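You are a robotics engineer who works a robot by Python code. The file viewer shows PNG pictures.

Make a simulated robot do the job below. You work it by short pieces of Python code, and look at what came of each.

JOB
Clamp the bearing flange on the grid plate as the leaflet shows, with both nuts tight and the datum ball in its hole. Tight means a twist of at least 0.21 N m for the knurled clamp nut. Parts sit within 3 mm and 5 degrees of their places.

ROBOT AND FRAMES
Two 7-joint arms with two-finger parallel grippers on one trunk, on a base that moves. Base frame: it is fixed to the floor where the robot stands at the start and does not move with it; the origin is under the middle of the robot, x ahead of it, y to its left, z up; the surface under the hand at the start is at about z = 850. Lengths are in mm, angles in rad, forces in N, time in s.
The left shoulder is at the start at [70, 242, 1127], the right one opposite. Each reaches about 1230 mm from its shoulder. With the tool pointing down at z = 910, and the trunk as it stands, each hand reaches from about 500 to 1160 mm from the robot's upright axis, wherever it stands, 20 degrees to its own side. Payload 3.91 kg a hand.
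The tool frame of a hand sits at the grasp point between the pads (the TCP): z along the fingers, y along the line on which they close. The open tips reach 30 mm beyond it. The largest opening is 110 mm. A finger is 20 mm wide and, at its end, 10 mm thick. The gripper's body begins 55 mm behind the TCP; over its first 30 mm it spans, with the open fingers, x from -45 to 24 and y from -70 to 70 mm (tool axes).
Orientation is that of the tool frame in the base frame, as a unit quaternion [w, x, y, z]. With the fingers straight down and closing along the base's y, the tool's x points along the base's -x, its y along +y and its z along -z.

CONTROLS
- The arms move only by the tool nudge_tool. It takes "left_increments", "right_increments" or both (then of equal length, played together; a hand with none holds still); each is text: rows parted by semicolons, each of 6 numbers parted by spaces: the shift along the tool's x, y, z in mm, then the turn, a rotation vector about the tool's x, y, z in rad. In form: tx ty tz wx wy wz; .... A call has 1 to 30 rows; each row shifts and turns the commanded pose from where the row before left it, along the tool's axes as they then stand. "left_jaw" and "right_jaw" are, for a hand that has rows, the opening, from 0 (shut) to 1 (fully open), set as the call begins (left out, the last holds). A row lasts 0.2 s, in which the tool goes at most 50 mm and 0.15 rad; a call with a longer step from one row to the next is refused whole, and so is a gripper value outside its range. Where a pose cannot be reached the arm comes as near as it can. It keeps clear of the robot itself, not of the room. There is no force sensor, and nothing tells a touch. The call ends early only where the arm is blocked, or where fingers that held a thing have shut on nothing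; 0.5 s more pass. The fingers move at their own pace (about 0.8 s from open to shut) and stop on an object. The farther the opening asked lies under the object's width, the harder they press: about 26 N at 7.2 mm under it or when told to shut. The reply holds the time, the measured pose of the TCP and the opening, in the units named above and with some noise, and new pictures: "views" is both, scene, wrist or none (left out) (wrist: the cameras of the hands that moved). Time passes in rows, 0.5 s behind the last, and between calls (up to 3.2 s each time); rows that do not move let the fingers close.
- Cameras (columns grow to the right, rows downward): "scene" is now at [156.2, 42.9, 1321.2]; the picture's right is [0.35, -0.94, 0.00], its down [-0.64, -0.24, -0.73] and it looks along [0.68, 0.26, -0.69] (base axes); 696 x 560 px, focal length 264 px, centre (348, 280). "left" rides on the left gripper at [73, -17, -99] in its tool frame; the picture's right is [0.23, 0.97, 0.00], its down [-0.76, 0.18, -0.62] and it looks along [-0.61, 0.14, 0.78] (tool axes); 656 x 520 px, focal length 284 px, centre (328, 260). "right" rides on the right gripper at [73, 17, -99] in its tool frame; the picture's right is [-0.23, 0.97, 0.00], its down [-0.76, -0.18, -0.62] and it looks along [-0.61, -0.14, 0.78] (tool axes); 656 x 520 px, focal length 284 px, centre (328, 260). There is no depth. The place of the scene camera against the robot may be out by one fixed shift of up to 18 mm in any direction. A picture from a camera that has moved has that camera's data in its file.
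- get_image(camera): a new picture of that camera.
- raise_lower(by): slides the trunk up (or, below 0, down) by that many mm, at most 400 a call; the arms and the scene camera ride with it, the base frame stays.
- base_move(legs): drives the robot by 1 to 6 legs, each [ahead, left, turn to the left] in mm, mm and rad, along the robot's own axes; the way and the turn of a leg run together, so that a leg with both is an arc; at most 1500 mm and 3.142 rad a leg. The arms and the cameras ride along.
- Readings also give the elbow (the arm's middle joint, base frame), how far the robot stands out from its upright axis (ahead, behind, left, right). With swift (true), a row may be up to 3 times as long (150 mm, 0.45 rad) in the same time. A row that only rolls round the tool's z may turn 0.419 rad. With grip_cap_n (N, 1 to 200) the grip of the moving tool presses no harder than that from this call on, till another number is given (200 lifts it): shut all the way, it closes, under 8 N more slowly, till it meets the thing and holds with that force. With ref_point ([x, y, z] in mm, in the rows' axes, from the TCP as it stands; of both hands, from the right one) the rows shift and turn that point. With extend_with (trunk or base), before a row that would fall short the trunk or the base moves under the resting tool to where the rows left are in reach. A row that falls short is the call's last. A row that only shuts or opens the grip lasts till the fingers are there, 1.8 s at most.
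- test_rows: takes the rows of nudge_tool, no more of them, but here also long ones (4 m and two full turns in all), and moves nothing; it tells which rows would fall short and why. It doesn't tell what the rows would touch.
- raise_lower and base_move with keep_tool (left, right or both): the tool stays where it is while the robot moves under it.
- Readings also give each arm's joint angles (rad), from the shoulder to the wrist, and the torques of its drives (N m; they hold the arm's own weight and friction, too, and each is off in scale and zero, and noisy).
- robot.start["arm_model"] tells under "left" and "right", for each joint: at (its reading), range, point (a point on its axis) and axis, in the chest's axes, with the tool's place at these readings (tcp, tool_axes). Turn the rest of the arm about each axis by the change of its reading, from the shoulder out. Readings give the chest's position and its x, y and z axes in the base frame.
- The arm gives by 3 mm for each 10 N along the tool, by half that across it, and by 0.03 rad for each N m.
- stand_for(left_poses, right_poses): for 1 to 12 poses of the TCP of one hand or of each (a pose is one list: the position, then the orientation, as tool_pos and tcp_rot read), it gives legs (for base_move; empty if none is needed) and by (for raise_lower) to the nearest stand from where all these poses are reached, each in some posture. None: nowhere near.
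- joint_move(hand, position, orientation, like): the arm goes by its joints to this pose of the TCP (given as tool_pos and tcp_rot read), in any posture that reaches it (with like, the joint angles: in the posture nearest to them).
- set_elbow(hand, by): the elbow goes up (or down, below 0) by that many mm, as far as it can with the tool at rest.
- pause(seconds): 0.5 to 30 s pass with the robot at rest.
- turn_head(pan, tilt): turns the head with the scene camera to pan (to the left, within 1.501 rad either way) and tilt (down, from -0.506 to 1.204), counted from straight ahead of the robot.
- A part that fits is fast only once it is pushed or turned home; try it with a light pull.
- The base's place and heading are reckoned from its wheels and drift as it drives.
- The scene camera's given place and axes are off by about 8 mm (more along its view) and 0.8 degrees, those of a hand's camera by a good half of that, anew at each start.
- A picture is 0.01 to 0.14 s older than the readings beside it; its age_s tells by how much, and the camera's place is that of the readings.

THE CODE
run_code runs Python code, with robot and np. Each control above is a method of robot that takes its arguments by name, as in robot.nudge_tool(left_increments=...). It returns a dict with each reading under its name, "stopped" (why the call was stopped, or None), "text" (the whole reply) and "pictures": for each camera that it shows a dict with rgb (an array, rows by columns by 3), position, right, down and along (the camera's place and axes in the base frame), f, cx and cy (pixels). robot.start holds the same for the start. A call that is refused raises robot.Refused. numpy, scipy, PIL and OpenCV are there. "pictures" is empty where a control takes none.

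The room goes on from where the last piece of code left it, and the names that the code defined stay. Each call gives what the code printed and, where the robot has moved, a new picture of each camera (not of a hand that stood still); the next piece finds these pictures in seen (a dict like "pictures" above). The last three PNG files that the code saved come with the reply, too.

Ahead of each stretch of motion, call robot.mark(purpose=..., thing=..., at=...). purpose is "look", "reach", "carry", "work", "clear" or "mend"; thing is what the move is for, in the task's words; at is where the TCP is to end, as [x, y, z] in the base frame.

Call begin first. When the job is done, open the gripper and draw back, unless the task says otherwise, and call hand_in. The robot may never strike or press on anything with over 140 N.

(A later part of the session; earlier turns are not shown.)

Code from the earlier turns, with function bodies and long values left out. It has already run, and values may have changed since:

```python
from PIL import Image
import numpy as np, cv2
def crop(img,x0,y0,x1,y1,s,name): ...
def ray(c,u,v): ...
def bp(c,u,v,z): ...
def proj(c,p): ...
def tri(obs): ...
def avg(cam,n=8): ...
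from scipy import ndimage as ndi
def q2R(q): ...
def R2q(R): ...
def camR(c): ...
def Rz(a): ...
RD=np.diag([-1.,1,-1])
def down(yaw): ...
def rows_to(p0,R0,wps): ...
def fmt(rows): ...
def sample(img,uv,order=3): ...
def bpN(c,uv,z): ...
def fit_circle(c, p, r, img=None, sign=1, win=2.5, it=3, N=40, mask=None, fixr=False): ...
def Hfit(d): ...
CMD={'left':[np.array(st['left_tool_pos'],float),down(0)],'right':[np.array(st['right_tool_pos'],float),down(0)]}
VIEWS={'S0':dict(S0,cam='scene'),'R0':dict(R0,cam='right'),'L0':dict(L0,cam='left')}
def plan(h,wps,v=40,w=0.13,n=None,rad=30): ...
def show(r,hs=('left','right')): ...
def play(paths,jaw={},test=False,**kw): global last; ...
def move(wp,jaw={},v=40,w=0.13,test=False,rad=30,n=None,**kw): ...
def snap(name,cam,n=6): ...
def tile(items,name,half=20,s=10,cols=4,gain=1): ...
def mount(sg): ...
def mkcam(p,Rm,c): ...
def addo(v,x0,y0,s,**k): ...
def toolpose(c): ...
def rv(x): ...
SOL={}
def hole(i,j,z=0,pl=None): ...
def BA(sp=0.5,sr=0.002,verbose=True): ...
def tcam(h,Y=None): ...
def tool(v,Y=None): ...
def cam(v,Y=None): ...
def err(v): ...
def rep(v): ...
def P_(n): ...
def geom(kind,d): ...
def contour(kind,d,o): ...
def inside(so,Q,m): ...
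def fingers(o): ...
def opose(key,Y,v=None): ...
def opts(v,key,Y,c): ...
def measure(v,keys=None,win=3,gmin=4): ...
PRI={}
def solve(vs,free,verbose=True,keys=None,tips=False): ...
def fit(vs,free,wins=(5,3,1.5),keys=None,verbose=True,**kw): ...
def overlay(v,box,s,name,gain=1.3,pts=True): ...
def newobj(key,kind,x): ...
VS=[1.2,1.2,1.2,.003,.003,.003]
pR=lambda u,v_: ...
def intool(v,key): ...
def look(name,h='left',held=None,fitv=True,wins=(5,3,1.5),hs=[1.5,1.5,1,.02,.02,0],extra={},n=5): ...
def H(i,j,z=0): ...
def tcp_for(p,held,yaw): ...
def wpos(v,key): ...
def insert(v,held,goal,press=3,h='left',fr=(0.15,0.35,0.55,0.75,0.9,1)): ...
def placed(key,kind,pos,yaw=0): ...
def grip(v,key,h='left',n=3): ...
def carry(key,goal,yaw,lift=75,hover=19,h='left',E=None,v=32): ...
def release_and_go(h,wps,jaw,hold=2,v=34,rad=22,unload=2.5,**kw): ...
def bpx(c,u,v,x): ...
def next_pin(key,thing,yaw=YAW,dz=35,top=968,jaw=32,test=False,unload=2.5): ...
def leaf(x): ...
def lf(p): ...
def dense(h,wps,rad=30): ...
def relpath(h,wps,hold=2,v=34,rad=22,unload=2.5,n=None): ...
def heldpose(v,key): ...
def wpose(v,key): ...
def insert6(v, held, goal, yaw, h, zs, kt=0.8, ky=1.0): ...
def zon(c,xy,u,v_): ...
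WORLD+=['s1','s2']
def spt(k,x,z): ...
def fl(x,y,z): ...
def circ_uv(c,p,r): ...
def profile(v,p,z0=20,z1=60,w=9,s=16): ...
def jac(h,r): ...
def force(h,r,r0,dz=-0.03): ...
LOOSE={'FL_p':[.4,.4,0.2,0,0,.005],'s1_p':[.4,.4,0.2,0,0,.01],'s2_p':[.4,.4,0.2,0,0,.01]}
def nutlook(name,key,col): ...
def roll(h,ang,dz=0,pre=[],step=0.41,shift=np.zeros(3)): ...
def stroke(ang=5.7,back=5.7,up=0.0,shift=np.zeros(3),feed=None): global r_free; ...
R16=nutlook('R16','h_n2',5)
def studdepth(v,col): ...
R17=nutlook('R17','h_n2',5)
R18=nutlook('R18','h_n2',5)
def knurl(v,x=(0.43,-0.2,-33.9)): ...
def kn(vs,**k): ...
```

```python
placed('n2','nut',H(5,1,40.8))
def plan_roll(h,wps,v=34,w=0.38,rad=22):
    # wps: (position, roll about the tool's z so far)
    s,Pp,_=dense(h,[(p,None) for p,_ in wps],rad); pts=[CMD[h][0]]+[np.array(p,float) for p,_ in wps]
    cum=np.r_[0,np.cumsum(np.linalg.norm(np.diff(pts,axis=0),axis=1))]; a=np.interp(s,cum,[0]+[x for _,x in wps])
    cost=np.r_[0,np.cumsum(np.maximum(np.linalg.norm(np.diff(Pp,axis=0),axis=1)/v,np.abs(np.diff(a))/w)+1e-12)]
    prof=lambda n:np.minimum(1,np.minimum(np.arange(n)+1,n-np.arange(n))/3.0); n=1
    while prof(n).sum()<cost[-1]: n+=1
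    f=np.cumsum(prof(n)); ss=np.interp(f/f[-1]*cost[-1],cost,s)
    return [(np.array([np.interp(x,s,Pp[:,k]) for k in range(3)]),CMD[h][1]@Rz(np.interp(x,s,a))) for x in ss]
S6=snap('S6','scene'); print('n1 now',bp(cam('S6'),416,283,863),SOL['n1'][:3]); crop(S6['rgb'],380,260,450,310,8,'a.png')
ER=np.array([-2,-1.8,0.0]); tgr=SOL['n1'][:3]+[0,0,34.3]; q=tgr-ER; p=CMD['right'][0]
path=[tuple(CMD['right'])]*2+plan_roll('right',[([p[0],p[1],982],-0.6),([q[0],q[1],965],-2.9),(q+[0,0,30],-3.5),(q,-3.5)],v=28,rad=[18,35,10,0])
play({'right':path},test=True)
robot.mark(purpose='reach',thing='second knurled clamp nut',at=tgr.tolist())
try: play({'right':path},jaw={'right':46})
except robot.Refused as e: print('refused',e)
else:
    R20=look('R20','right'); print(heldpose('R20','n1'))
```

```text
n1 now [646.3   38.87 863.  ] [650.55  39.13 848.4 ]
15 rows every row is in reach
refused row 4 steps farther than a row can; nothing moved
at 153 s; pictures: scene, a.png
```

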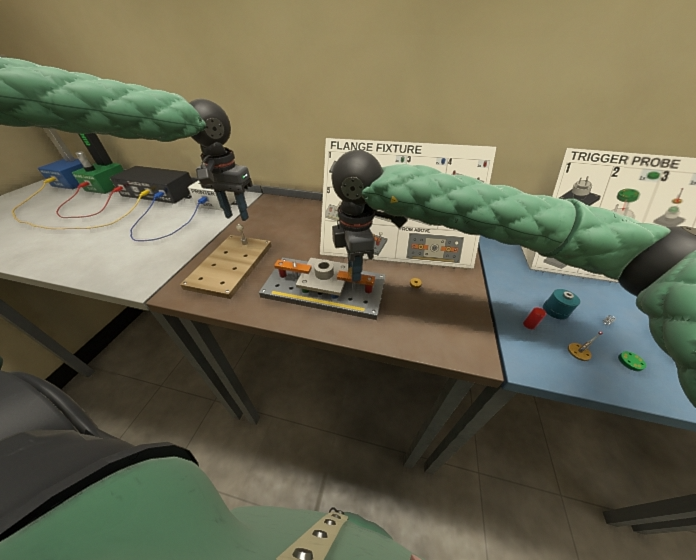

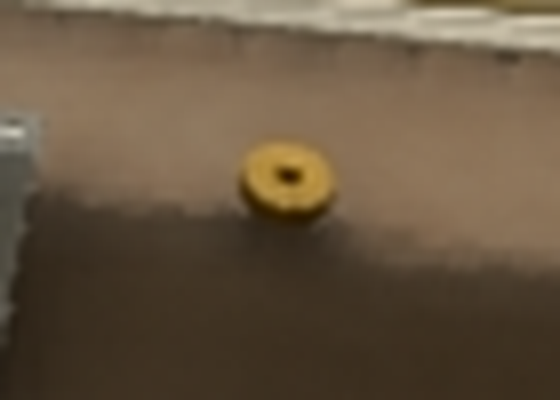

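```python
path=[tuple(CMD['right'])]*2+plan_roll('right',[([p[0],p[1],982],-0.45),([q[0],q[1],965],-2.0),(q+[0,0,25],-2.6),(q,-2.6)],v=22,w=0.148,rad=[18,35,10,0])
play({'right':path},test=True)
play({'right':path},jaw={'right':46})
R20=look('R20','right'); print(heldpose('R20','n1'))
```

```text
23 rows every row is in reach
t 159.2 stopped None chest [9.4, 3.7, 1125.4]
right cmd [652.55  40.93 882.7 ] meas-cmd [-2.05 -1.53  0.5 ] rot(mrad) [-3.26  1.77 -2.17] open 46.2
   q [1.436, 0.475, -1.51, 1.967, -1.688, 1.618, -0.105] tq [48.85, -1.44, 15.9, 1.14, -0.1, -0.03, 0.4] elbow [564.0, -458.2, 1060.7]
v_R20 [-0.53  0.03 -1.48  4.56  2.69  0.2 ] +- [0.09 0.08 0.12 2.18 2.6  0.87]
  fit R20/PL:19,0.14 R20/n1:84,0.36 R20/rB_p:5,0.54
R20 tool [650.05  40.13 881.81] err [-2.5  -0.8  -0.89] rot mrad [ 1.06  5.25 -5.05] | vs given [-0.53  0.03 -1.48  4.56  2.69  0.2 ] | vs meas [-0.45  0.73 -1.39]
[  0.97   0.69 -33.41   0.01   0.     1.55]
at 159 s; pictures: scene, right
```

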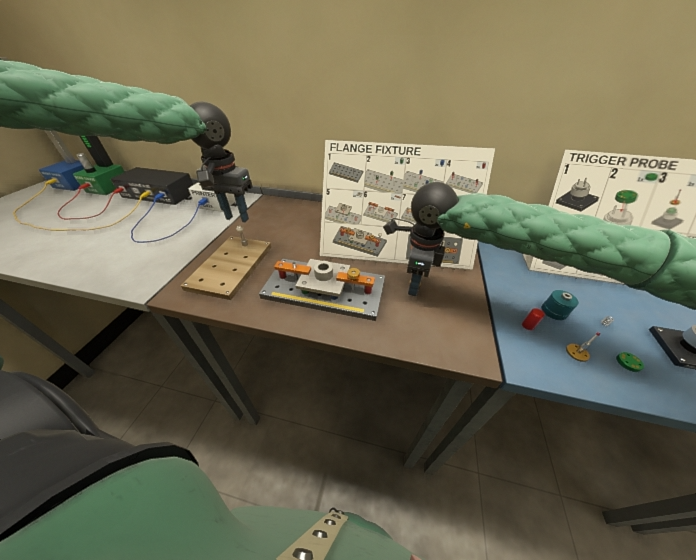

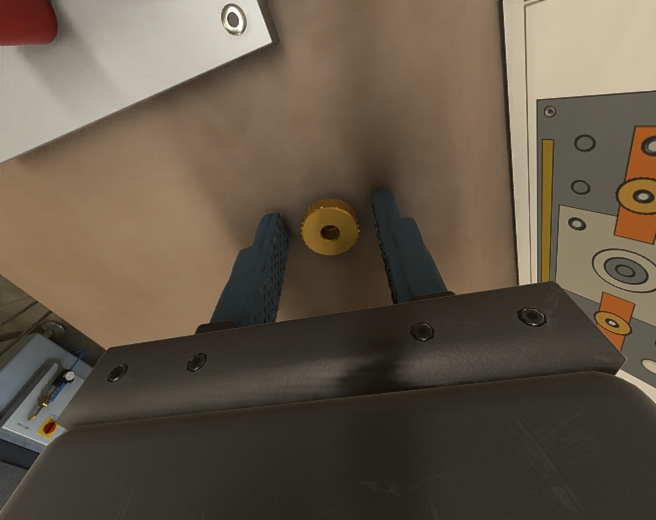

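```python
hn=heldpose('R20','n1'); p,Rm=CMD['right']
r=play({'right':[(p+Rm@RD@[hn[0],hn[1],0],Rm)]*3},jaw={'right':0}); assert 25<r['right_opening']<29
newobj('h_n1','nut',[0.3,-0.2,hn[2],0,0,0]); WORLD.remove('n1')
tg=H(1,1,54)-[0,0,hn[2]]; ER=np.array([-2.2,-0.8,0.0]); q=tg-ER; p=CMD['right'][0]
path=plan_roll('right',[(p+[0,0,15],0),(p+[-5,15,100],-0.75),([q[0],q[1],985],-2.92),(q+[0,0,7],-3.04)],v=26,w=0.148,rad=[6,35,12,0])
play({'right':path},test=True)
pe,Re=path[-1]
play({'right':path[::3]+[path[-1],(pe-[0,0,18],Re)]+[(pe-[0,0,18],Re@Rz(a)) for a in np.arange(.38,5.71,.38)]},test=True)
```

```text
t 160.2 stopped None chest [9.4, 3.7, 1125.4]
right cmd [653.27  39.98 882.7 ] meas-cmd [-2.47 -0.78 -1.  ] rot(mrad) [-3.19 -3.88  3.5 ] open 26.6
   q [1.436, 0.476, -1.511, 1.969, -1.693, 1.616, -0.113] tq [48.61, -1.5, 16.02, 0.99, 0.08, -0.02, 0.02] elbow [562.6, -459.5, 1059.5]
24 rows every row is in reach
25 rows every row is in reach
at 160 s; pictures: scene, right
```

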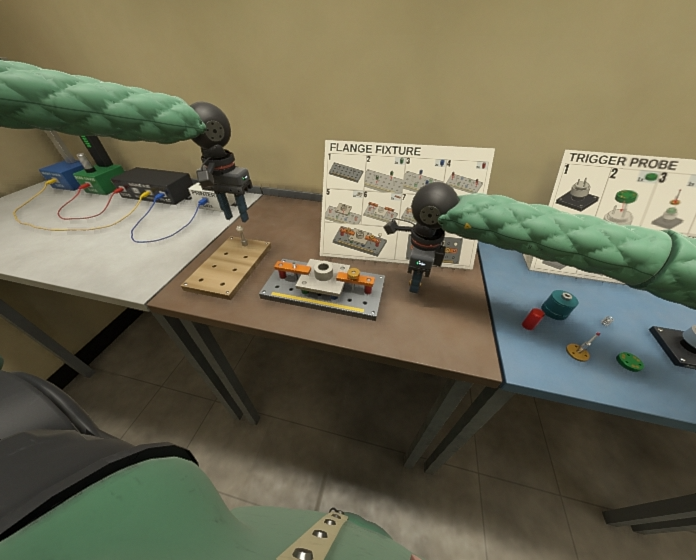

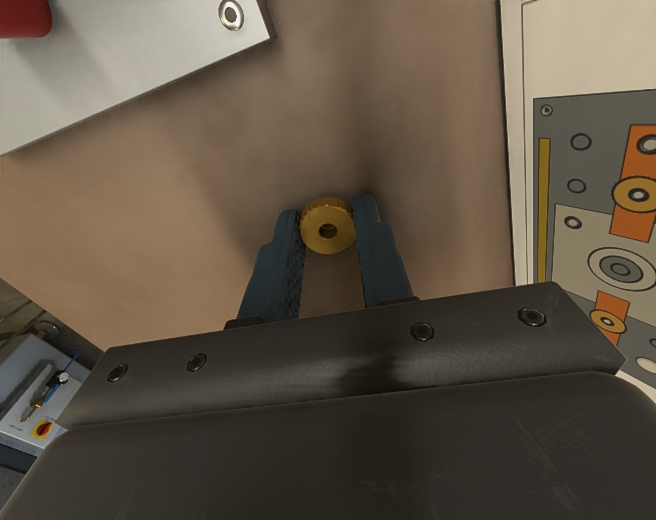

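```python
robot.mark(purpose='carry',thing='second knurled clamp nut',at=tg.tolist())
r_free=play({'right':path})
HN=[2,.5,.4,.005,.01,0]
R21=nutlook('R21','h_n1',1)
fit(['R21'],{'v_R21':VS,**LOOSE},keys=['PL','FL_p','s1_p','s2_p','TR'],wins=(2,1.5))
a=wpose('R21','h_n1'); print(a[0]-H(1,1,54),a[1])
overlay('R21',(120,0,560,330),3.5,'a.png')
```

```text
t 165.4 stopped None chest [10.4, 7.2, 1123.5]
right cmd [556.95 318.91 960.41] meas-cmd [-1.45 -2.51  0.19] rot(mrad) [ 5.37  1.73 -1.02] open 26.6
   q [1.538, -0.04, -1.48, 1.733, -1.597, 1.662, -2.862] tq [48.26, -2.56, 18.38, -0.41, 0.21, 0.07, 0.31] elbow [611.0, -184.6, 1109.9]
R21 tool [554.03 317.22 960.71] err [-2.92 -1.68  0.3 ] rot mrad [ 1.27 -0.44 -2.21] | vs given [-2.02 -0.38 -1.53 -2.84 -2.95 -0.16] | vs meas [-1.47  0.82  0.11]
nut over strap [-0.57 -0.8  21.2 ] tilt [0.12 0.57 0.  ] in hand [  0.14  -0.17 -33.51]
force (array([0., 0., 0.]), array([0., 0., 0., 0., 0., 0., 0.]))
v_R21 [-1.88 -0.33 -1.52 -2.97 -1.78  0.56] +- [0.15 0.18 0.12 1.15 1.29 0.86]
FL_p [563.53 246.13 888.17   0.     0.   119.29] +- [0.1  0.14 0.14 1.27]
s1_p [  571.73   175.11   896.       0.       0.   -1452.6 ] +- [ 0.4  0.4  0.2 10. ]
s2_p [ 554.96  318.6   895.95    0.      0.   1691.4 ] +- [0.12 0.16 0.18 3.37]
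  fit R21/PL:111,0.19 R21/TR:7,0.11 R21/FL_p:138,0.17 R21/s2_p:48,0.24
[-0.47 -0.75  7.21] [-0.01  1.74 -0.  ]
at 165 s; pictures: scene, right, a.png
```

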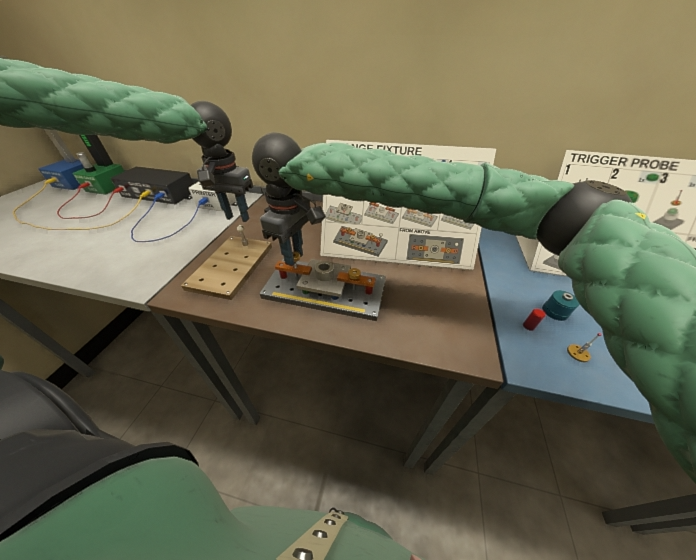

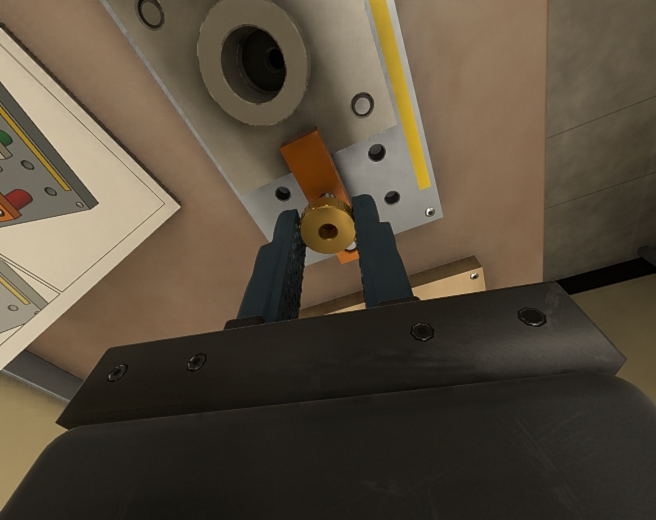

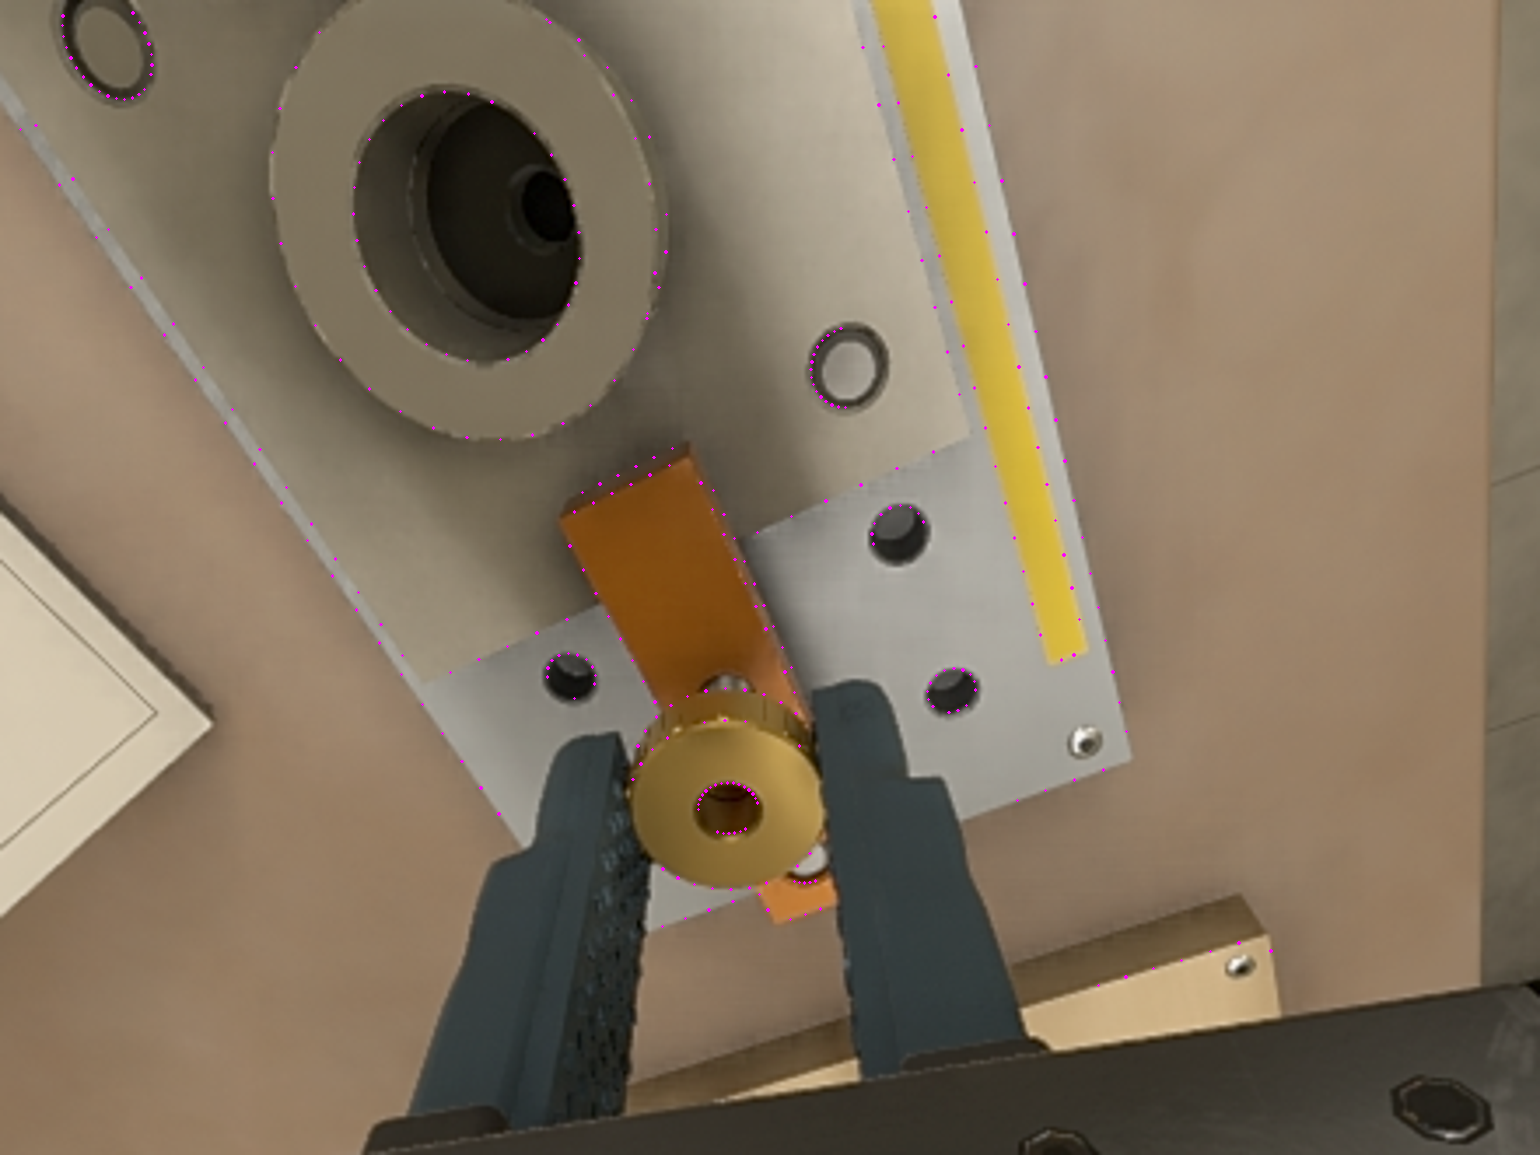

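```python
insert6('R21','h_n1',H(1,1,54),None,'right',(5.5,3,0.5,-2,-4.5,-7,-8.6,-9.5),kt=0)
R22=nutlook('R22','h_n1',1)
```

```text
delta [ 0.47  0.75 -7.21] rot [0. 0. 0.]
t 167.1 stopped None chest [8.4, 6.2, 1125.2]
right cmd [557.42 319.66 943.7 ] meas-cmd [-1.12 -1.16  3.1 ] rot(mrad) [ 2.54  1.84 -3.84] open 26.7
   q [1.524, -0.042, -1.497, 1.73, -1.611, 1.649, -2.866] tq [45.64, -0.98, 15.41, -0.87, -0.32, 0.52, 0.14] elbow [608.3, -184.4, 1104.3]
R22 tool [554.63 318.16 945.96] err [-2.79 -1.5   2.26] rot mrad [-0.86  2.29 -2.61] | vs given [-1.19  0.09 -0.73 -3.08 -0.93  1.41] | vs meas [-1.67 -0.34 -0.84]
nut over strap [-0.07 -0.14  6.5 ] tilt [1.38 3.23 0.  ] in hand [ -0.07  -0.16 -33.46]
force (array([-2.43,  1.37,  5.71]), array([-0.39, -0.59,  0.29,  0.76, -0.07,  0.05, -0.17]))
at 167 s; pictures: scene, right
```

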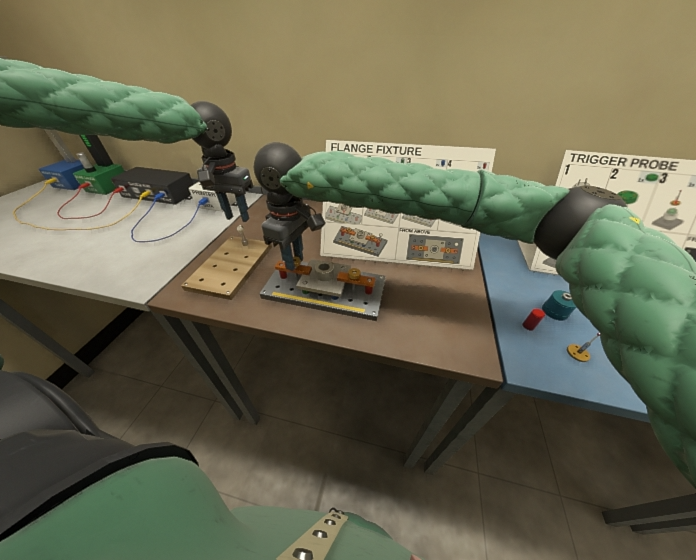

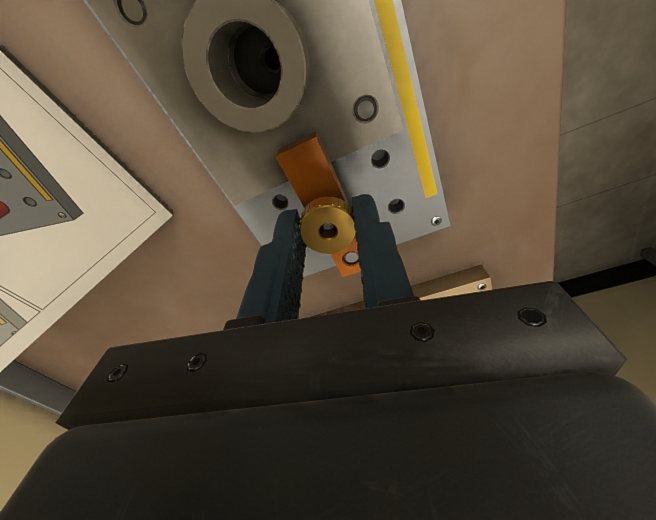

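```python
robot.mark(purpose='work',thing='second knurled clamp nut (screw down)',at=[554.7,318.1,940.5])
r=play({'right':roll('right',5.7,1.0)})
R23=nutlook('R23','h_n1',1)
print(studdepth('R22',1),studdepth('R23',1))
tile([(VIEWS[v],328,225,[]) for v in('R11','R12','R22','R23')],'b.png',half=36,s=8,cols=2,gain=1.2)
```

```text
t 170.5 stopped None chest [8.2, 5.8, 1120.2]
right cmd [557.42 319.65 942.7 ] meas-cmd [-1.22 -0.65  1.7 ] rot(mrad) [-0.    2.77 -0.67] open 26.6
   q [1.447, -0.052, -1.424, 1.728, -1.676, 1.738, 2.824] tq [47.02, -3.77, 14.5, -1.96, -1.68, -0.3, 0.17] elbow [604.8, -179.3, 1058.1]
R23 tool [555.02 318.08 944.54] err [-2.4  -1.58  1.84] rot mrad [-0.61  1.56 -0.22] | vs given [-0.88 -1.02 -0.97 -1.07 -0.16 -0.02] | vs meas [-1.18 -0.92  0.14]
nut over strap [0.32 0.04 5.07] tilt [-9.14 -0.6  -0.02] in hand [  0.09  -0.21 -33.47]
force (array([-6.89, -4.  ,  6.8 ]), array([ 0.63, -3.48, -1.26,  2.16, -0.26,  0.2 , -0.14]))
(np.float64(5.48), array([-0.09,  0.51])) (np.float64(4.05), array([0.07, 0.68]))
at 171 s; pictures: scene, right, b.png
```

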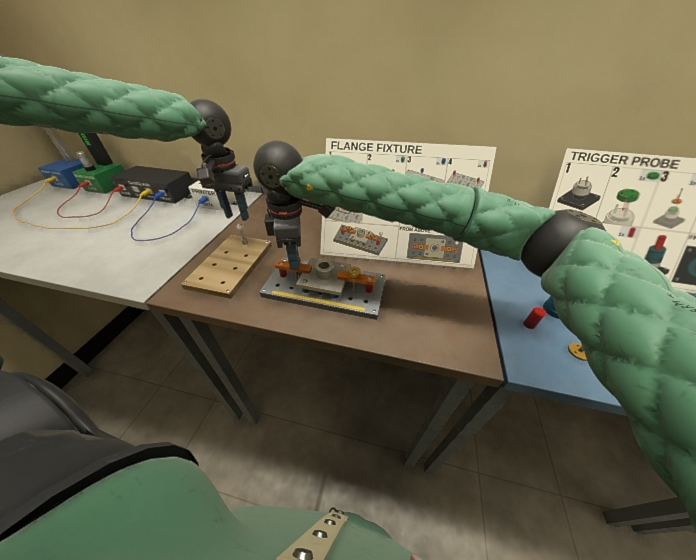

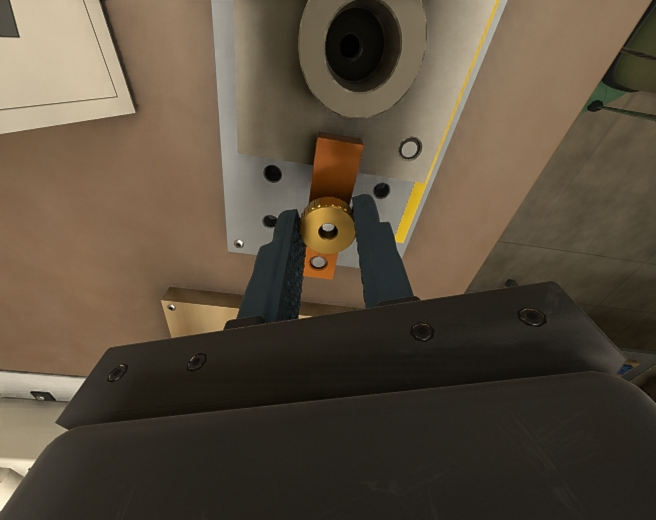

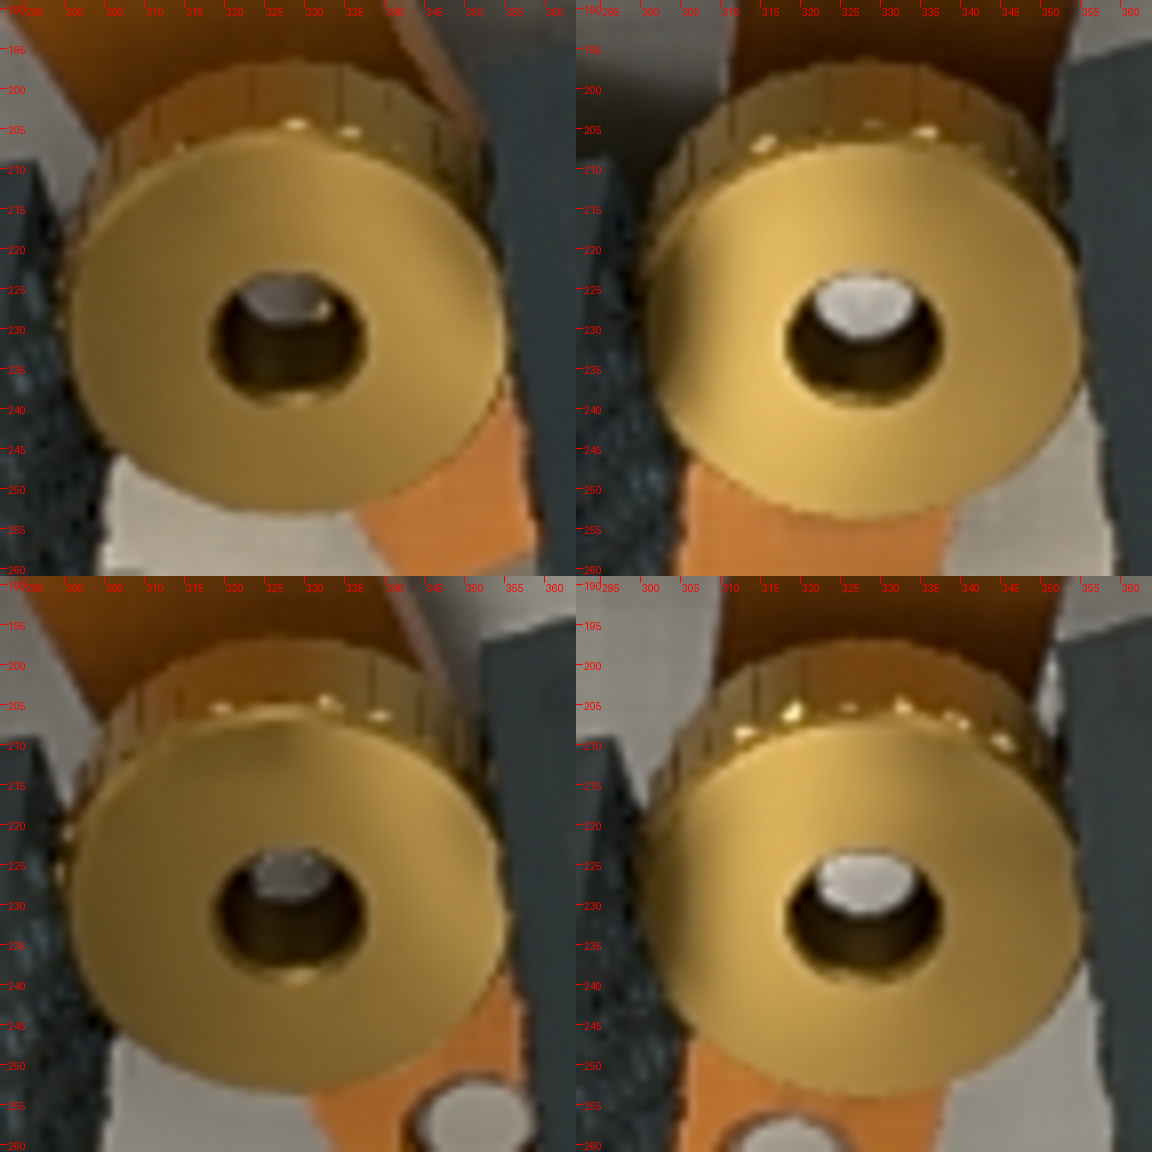

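```python
HN=[2,.5,1.0,.005,.01,0]
stroke(up=2.5,shift=[-0.5,-0.3,0])
R24=nutlook('R24','h_n1',1); d=studdepth('R24',1); print(d); assert 2<d[0]<3.7
stroke()
R25=nutlook('R25','h_n1',1); d=studdepth('R25',1); print(d); assert d[0]<2.7
stroke()
R26=nutlook('R26','h_n1',1); d=studdepth('R26',1); print(d)
```

```text
t 174.6 stopped None chest [9.0, 6.1, 1119.9]
right cmd [556.92 319.36 945.2 ] meas-cmd [-0.92 -1.76  1.1 ] rot(mrad) [1.18 3.31 1.81] open 39.7
   q [1.552, -0.04, -1.51, 1.73, -1.587, 1.632, -2.869] tq [49.13, -2.98, 15.76, -1.16, 0.15, 0.0, 0.08] elbow [606.4, -184.5, 1113.4]
t 179.1 stopped None chest [9.3, 6.2, 1120.8]
right cmd [556.92 319.36 944.06] meas-cmd [-1.52 -0.86  0.94] rot(mrad) [ 1.01  4.48 -6.15] open 27.0
   q [1.454, -0.049, -1.429, 1.73, -1.67, 1.73, 2.834] tq [47.55, -3.62, 16.53, -0.47, -0.69, 0.35, -0.01] elbow [602.6, -176.3, 1068.0]
R24 tool [555.26 317.66 944.85] err [-1.66 -1.69  0.78] rot mrad [-0.4   2.65 -6.84] | vs given [-0.32 -0.79 -0.51 -0.88 -1.08  1.28] | vs meas [-0.14 -0.84 -0.15]
nut over strap [ 0.28 -0.14  4.23] tilt [-5.4   2.77 -0.01] in hand [  0.4   -0.1  -34.62]
force (array([-2.88,  0.24,  0.84]), array([-1.76, -2.4 ,  1.09,  2.06, -0.24,  0.18, -0.09]))
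(np.float64(3.02), array([0.12, 0.67]))
t 183.1 stopped None chest [9.8, 6.2, 1120.5]
right cmd [556.92 319.36 944.06] meas-cmd [-1.12 -0.36  0.04] rot(mrad) [-1.75  0.59  3.28] open 40.0
   q [1.552, -0.044, -1.518, 1.728, -1.59, 1.628, -2.868] tq [48.07, -2.74, 17.32, -1.17, -0.02, 0.1, 0.08] elbow [607.8, -181.8, 1112.0]
t 187.2 stopped None chest [9.0, 6.0, 1121.3]
right cmd [556.92 319.35 942.93] meas-cmd [-1.72 -0.75  1.87] rot(mrad) [-0.    2.76 -6.14] open 26.7
   q [1.459, -0.051, -1.44, 1.726, -1.665, 1.721, 2.833] tq [47.28, -2.23, 16.48, -2.25, -1.48, -0.07, 0.08] elbow [605.5, -176.5, 1067.3]
R25 tool [554.86 318.39 943.62] err [-2.05 -0.97  0.69] rot mrad [-2.49  2.24 -6.15] | vs given [ 0.56 -0.15 -0.99 -1.05 -1.08  0.48] | vs meas [-0.34 -0.21 -1.18]
nut over strap [ 0.38 -0.24  3.39] tilt [-8.52  2.77 -0.02] in hand [ -0.49  -0.16 -34.23]
force (array([-5.6 , -2.38,  2.99]), array([-0.5 , -1.59,  0.09,  1.77, -0.17,  0.11,  0.  ]))
(np.float64(1.85), array([0.08, 0.68]))
t 191.3 stopped None chest [9.4, 7.0, 1123.8]
right cmd [556.92 319.35 942.93] meas-cmd [-0.42 -0.65  0.47] rot(mrad) [-0.28  1.95  3.28] open 39.6
   q [1.541, -0.042, -1.513, 1.728, -1.599, 1.632, -2.871] tq [48.15, -3.47, 16.18, -1.44, 0.2, 0.13, 0.19] elbow [609.8, -182.5, 1110.3]
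t 195.8 stopped None chest [9.1, 7.2, 1122.3]
right cmd [556.92 319.35 941.79] meas-cmd [-1.82  0.15  0.21] rot(mrad) [ 2.74  3.48 -1.68] open 27.1
   q [1.456, -0.051, -1.438, 1.728, -1.669, 1.721, 2.827] tq [48.85, -3.42, 15.79, -1.92, -1.5, -0.02, 0.1] elbow [606.5, -179.2, 1064.6]
R26 tool [554.78 318.53 941.89] err [-2.14 -0.82  0.1 ] rot mrad [-0.15  2.64 -2.41] | vs given [-0.85 -0.46  0.04 -0.97  0.02  0.68] | vs meas [-0.32 -0.97 -0.11]
nut over strap [ 0.4  -0.04  2.07] tilt [-10.12   0.28  -0.02] in hand [ -0.57  -0.25 -33.83]
force (array([-6.36, -2.6 ,  1.17]), array([-0.04, -2.25, -0.5 ,  2.64, -0.24,  0.14, -0.09]))
(np.float64(1.03), array([0.06, 0.69]))
at 196 s; pictures: scene
```

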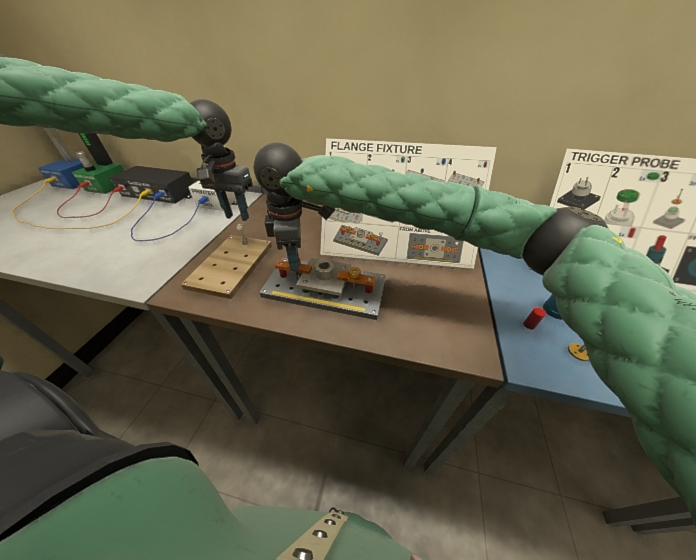

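```python
stroke(ang=4.8,feed=0.8,shift=[-0.3,-0.1,0])
R27=nutlook('R27','h_n1',1); print(studdepth('R27',1))
robot.mark(purpose='work',thing='second knurled clamp nut (tighten)',at=[554.7,318.1,941])
r=play({'right':roll('right',0.56,0.0,step=0.2)})
R28=nutlook('R28','h_n1',1); print(studdepth('R28',1))
kn(['R26','R27','R28'])
tile([(VIEWS[v],328,225,[]) for v in('R26','R27','R28')],'b.png',half=36,s=8,cols=3,gain=1.2)
```

```text
t 199.9 stopped None chest [11.0, 5.4, 1118.3]
right cmd [556.62 319.25 941.79] meas-cmd [-0.52  0.55  0.11] rot(mrad) [-3.33 -3.59  1.82] open 40.0
   q [1.553, -0.042, -1.518, 1.728, -1.588, 1.628, -2.869] tq [47.5, -2.08, 16.26, 0.2, 0.09, 0.02, 0.11] elbow [610.3, -180.4, 1110.0]
t 203.7 stopped None chest [10.8, 5.6, 1121.9]
right cmd [556.62 319.25 940.99] meas-cmd [-0.92  0.15  0.01] rot(mrad) [-3.22  3.5   6.26] open 26.9
   q [1.484, -0.047, -1.463, 1.728, -1.644, 1.695, 1.923] tq [48.25, -2.96, 17.82, 1.9, -0.08, -0.35, 0.59] elbow [607.0, -182.8, 1079.6]
R27 tool [556.22 317.9  940.35] err [-0.4  -1.35 -0.65] rot mrad [-1.63  2.5   6.18] | vs given [-0.62 -0.72 -0.71  1.74  0.27 -1.44] | vs meas [ 0.52 -1.5  -0.65]
nut over strap [0.4  0.01 1.08] tilt [-4.26  2.43  0.  ] in hand [  0.99  -0.21 -33.27]
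force (array([-0.05, -1.76, -2.15]), array([-0.29,  0.07,  0.13,  1.71, -0.08,  0.01,  0.48]))
(np.float64(0.21), array([-0.15,  0.29]))
t 204.9 stopped None chest [10.4, 5.2, 1122.0]
right cmd [556.62 319.25 940.99] meas-cmd [-1.12 -0.15  0.51] rot(mrad) [-3.89 -0.72  5.  ] open 26.9
   q [1.473, -0.047, -1.454, 1.73, -1.656, 1.707, 2.485] tq [48.54, -3.99, 17.47, -0.35, -0.1, -0.63, 0.44] elbow [607.1, -180.0, 1075.0]
R28 tool [555.81 317.48 941.01] err [-0.81 -1.77  0.02] rot mrad [-2.54 -1.87  2.76] | vs given [-0.26 -0.32  0.03  0.85  0.65 -0.31] | vs meas [ 0.31 -1.62 -0.49]
nut over strap [-0.1  -0.39  2.01] tilt [-6.57 -3.7  -0.01] in hand [  1.16   0.48 -33.  ]
force (array([-0.27, -3.16, -1.67]), array([ 0.19, -0.4 , -0.18, -0.37,  0.  ,  0.02,  0.33]))
(np.float64(0.46), array([0. , 0.6]))
at 205 s; pictures: scene, right, a.png, b.png
```

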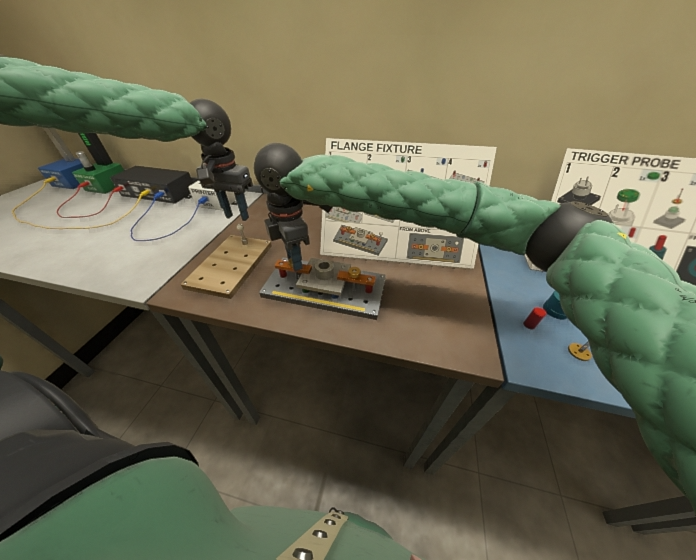

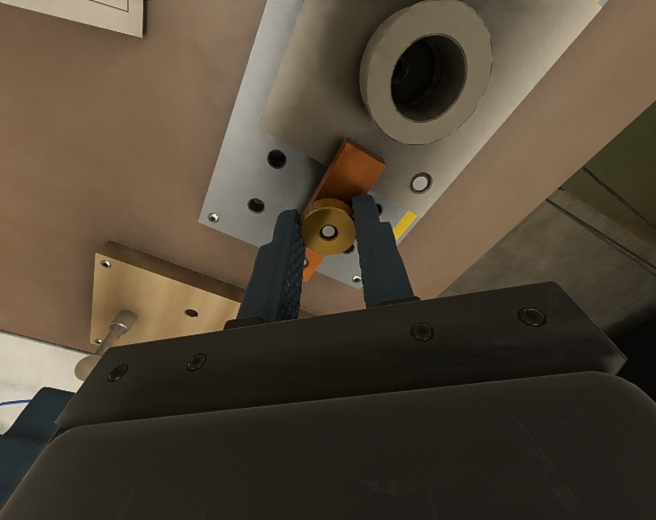

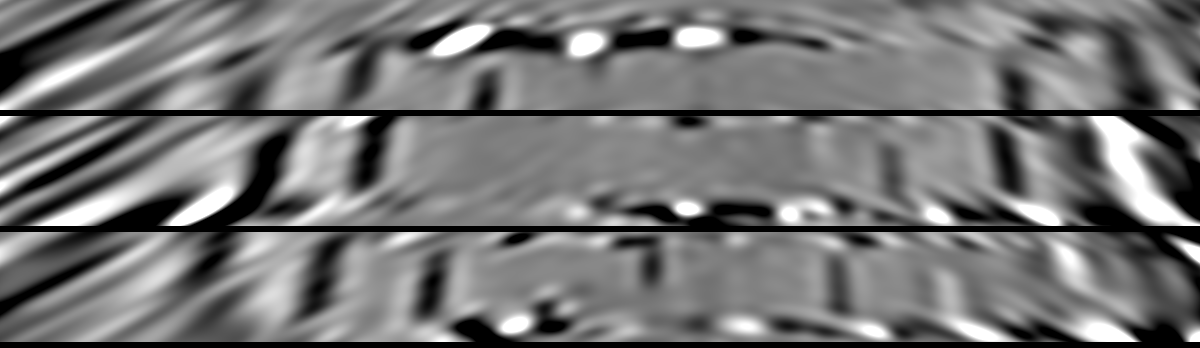

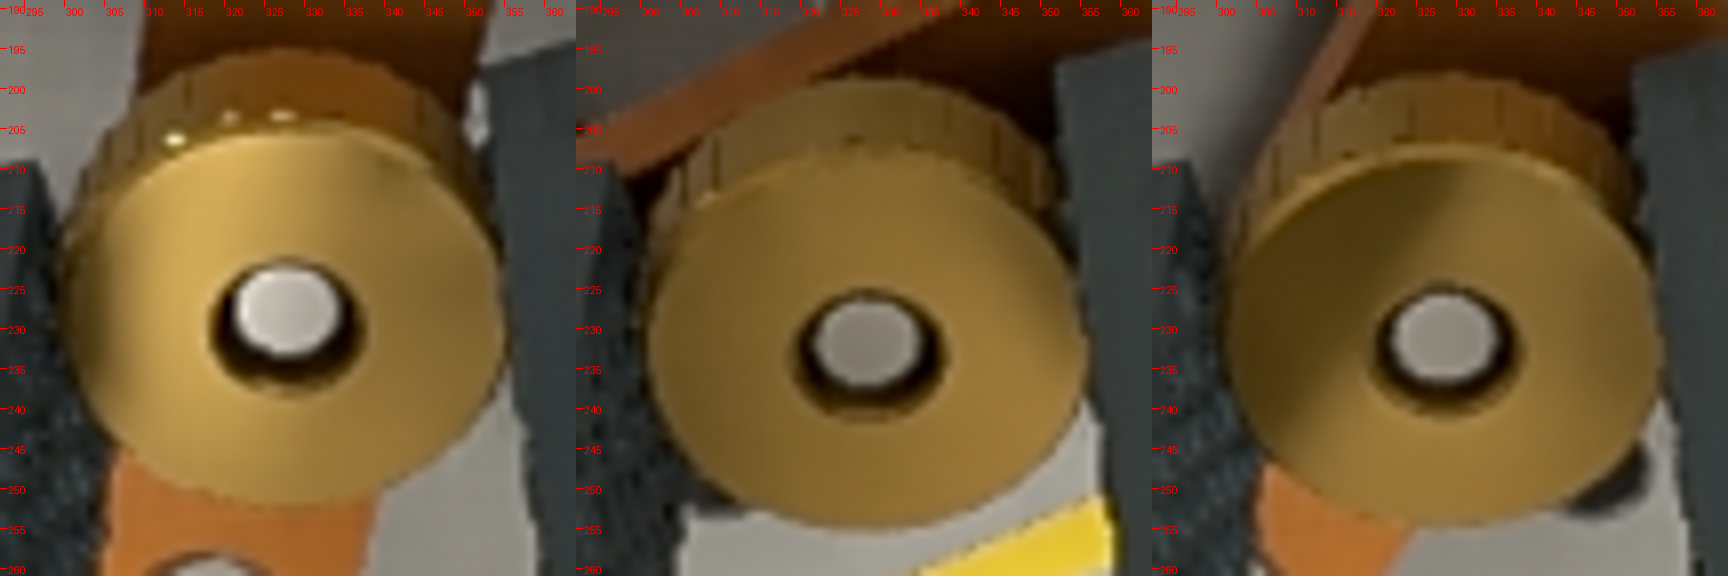

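```python
placed('n1','nut',H(1,1,40.8))
L39=look('L39'); PRI['d_ball']=SOL['d_ball'].copy()
fit(['L39','L1','L14'],{'v_L39':VS,'ball':[1,1,0,.01,.01,0],'d_ball':[1,2,1,1,3,0,0]},keys=['ball','TR','PL'],wins=(3,2,1.5)); rep('L39'); print(heldpose('L39','ball'))
overlay('L39',(270,130,380,230),9,'a.png')
```

```text
v_L39 [-0.5  -0.13  0.02 -0.86 -1.05 -0.96] +- [0.24 0.2  0.19 1.63 1.93 0.84]
  fit L39/PL:13,0.11 L39/TR:42,0.11 L39/ball:85,0.30
L39 tool [629.88 525.15 980.79] err [-1.85 -1.91  1.39] rot mrad [-3.2  -5.71 -2.09] | vs given [-0.5  -0.13  0.02 -0.86 -1.05 -0.96] | vs meas [-1.62 -0.45  0.99]
v_L39 [-0.15 -0.23 -0.01 -0.35  1.04 -1.33] +- [0.26 0.21 0.19 1.67 2.03 0.85]
ball [630.98 526.51 866.    -2.51   3.16   0.  ] +- [0.09 0.1  2.96 4.11]
d_ball [ 7.79 15.26  4.21  9.52 52.92  4.8  11.08] +- [0.05 0.15 0.13 0.05 0.26]
  fit L39/PL:13,0.09 L39/TR:41,0.10 L39/ball:87,0.19 L1/PL:217,0.20 L1/TR:70,0.10 L1/ball:89,0.19 L14/PL:249,0.20 L14/TR:24,0.40 L14/ball:61,0.13
L39 tool [630.22 525.04 980.76] err [-1.51 -2.01  1.36] rot mrad [-2.69 -3.62 -2.45] | vs given [-0.15 -0.23 -0.01 -0.35  1.04 -1.33] | vs meas [-1.28 -0.56  0.96]
[   0.54    1.72 -114.76    0.      0.01   -0.12]
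at 205 s; pictures: a.png
```

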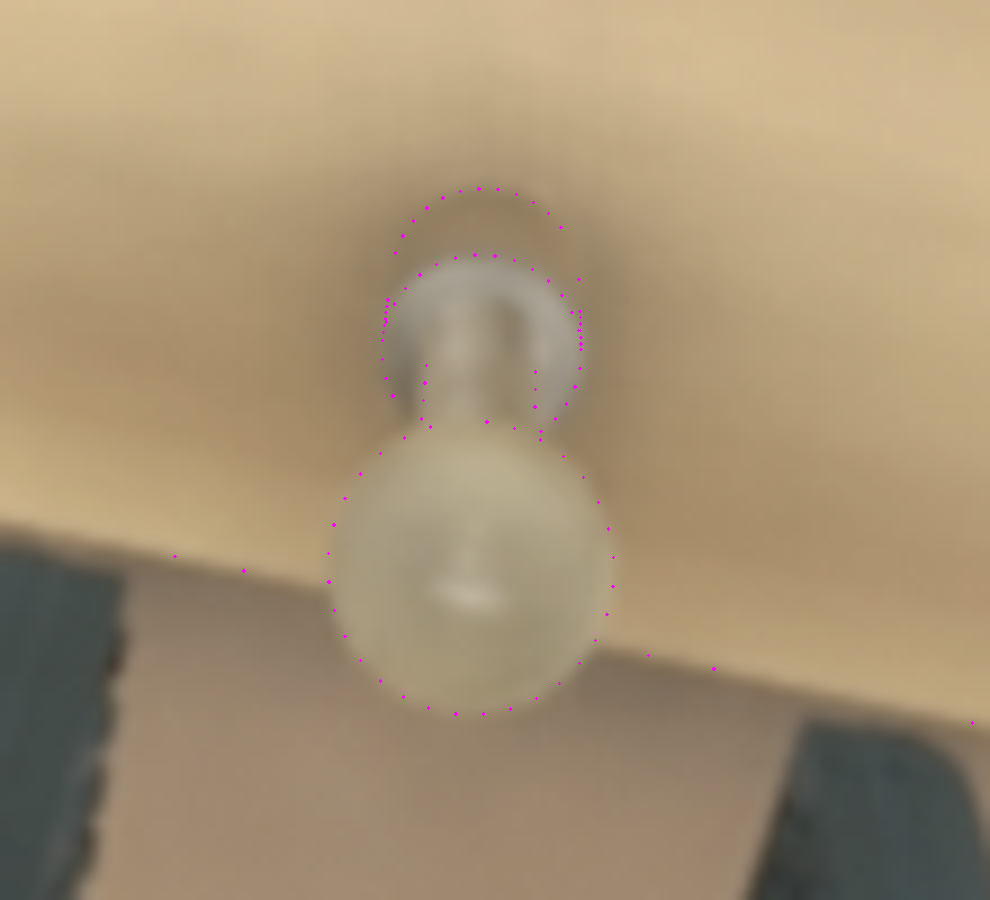

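```python
p=CMD['right'][0]
pr_=[tuple(CMD['right'])]*2+plan_roll('right',[([p[0],p[1],1000],-0.25),([530,-170,1080],-2.0)],v=40,w=0.148,rad=[22,0])
tg=SOL['ball'][:3]+[0,0,63]; q=tg-[-1.0,-1.6,1.7]
pl_=plan('left',[(q,None)],v=14); pl_=[tuple(CMD['left'])]*(len(pr_)-len(pl_))+pl_
play({'left':pl_,'right':pr_},test=True)
robot.mark(purpose='reach',thing='datum ball (the right hand lets go and draws back)',at=tg.tolist())
play({'left':pl_,'right':pr_},jaw={'right':50})
L40=look('L40'); print(heldpose('L40','ball'))
overlay('L40',(260,140,390,280),7,'a.png')
```

```text
19 rows every row is in reach
t 209.6 stopped None chest [8.7, 1.6, 1122.1]
left cmd [631.98 528.11 927.3 ] meas-cmd [ 1.42 -2.11  2.7 ] rot(mrad) [-3.64 -6.23 -2.09] open 36.4
   q [-0.494, 1.963, 0.276, 2.007, 1.787, -1.196, 0.663] tq [32.09, 23.27, 22.72, -3.86, -0.12, -0.08, -0.26] elbow [208.4, 737.9, 1294.1]
right cmd [ 530. -170. 1080.] meas-cmd [0.4 0.2 1.7] rot(mrad) [ 2.43 -0.99 -1.39] open 49.7
   q [1.63, 0.916, -1.269, 2.33, -1.307, 1.794, 0.175] tq [36.25, -2.82, 12.68, -6.52, 0.06, 0.06, 0.18] elbow [426.7, -648.9, 1151.9]
v_L40 [-1.19  0.27  0.7  -0.94  2.   -1.23] +- [0.13 0.08 0.14 1.17 1.84 0.96]
  fit L40/PL:6,0.44 L40/TR:35,0.12 L40/ball:99,0.46
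L40 tool [632.54 526.53 930.18] err [ 0.56 -1.58  2.88] rot mrad [-3.91 -3.01 -3.13] | vs given [-1.19  0.27  0.7  -0.94  2.   -1.23] | vs meas [-0.86  0.53  0.18]
[ -1.72   0.43 -64.18   0.     0.01  -0.12]
at 210 s; pictures: scene, right, left, a.png
```

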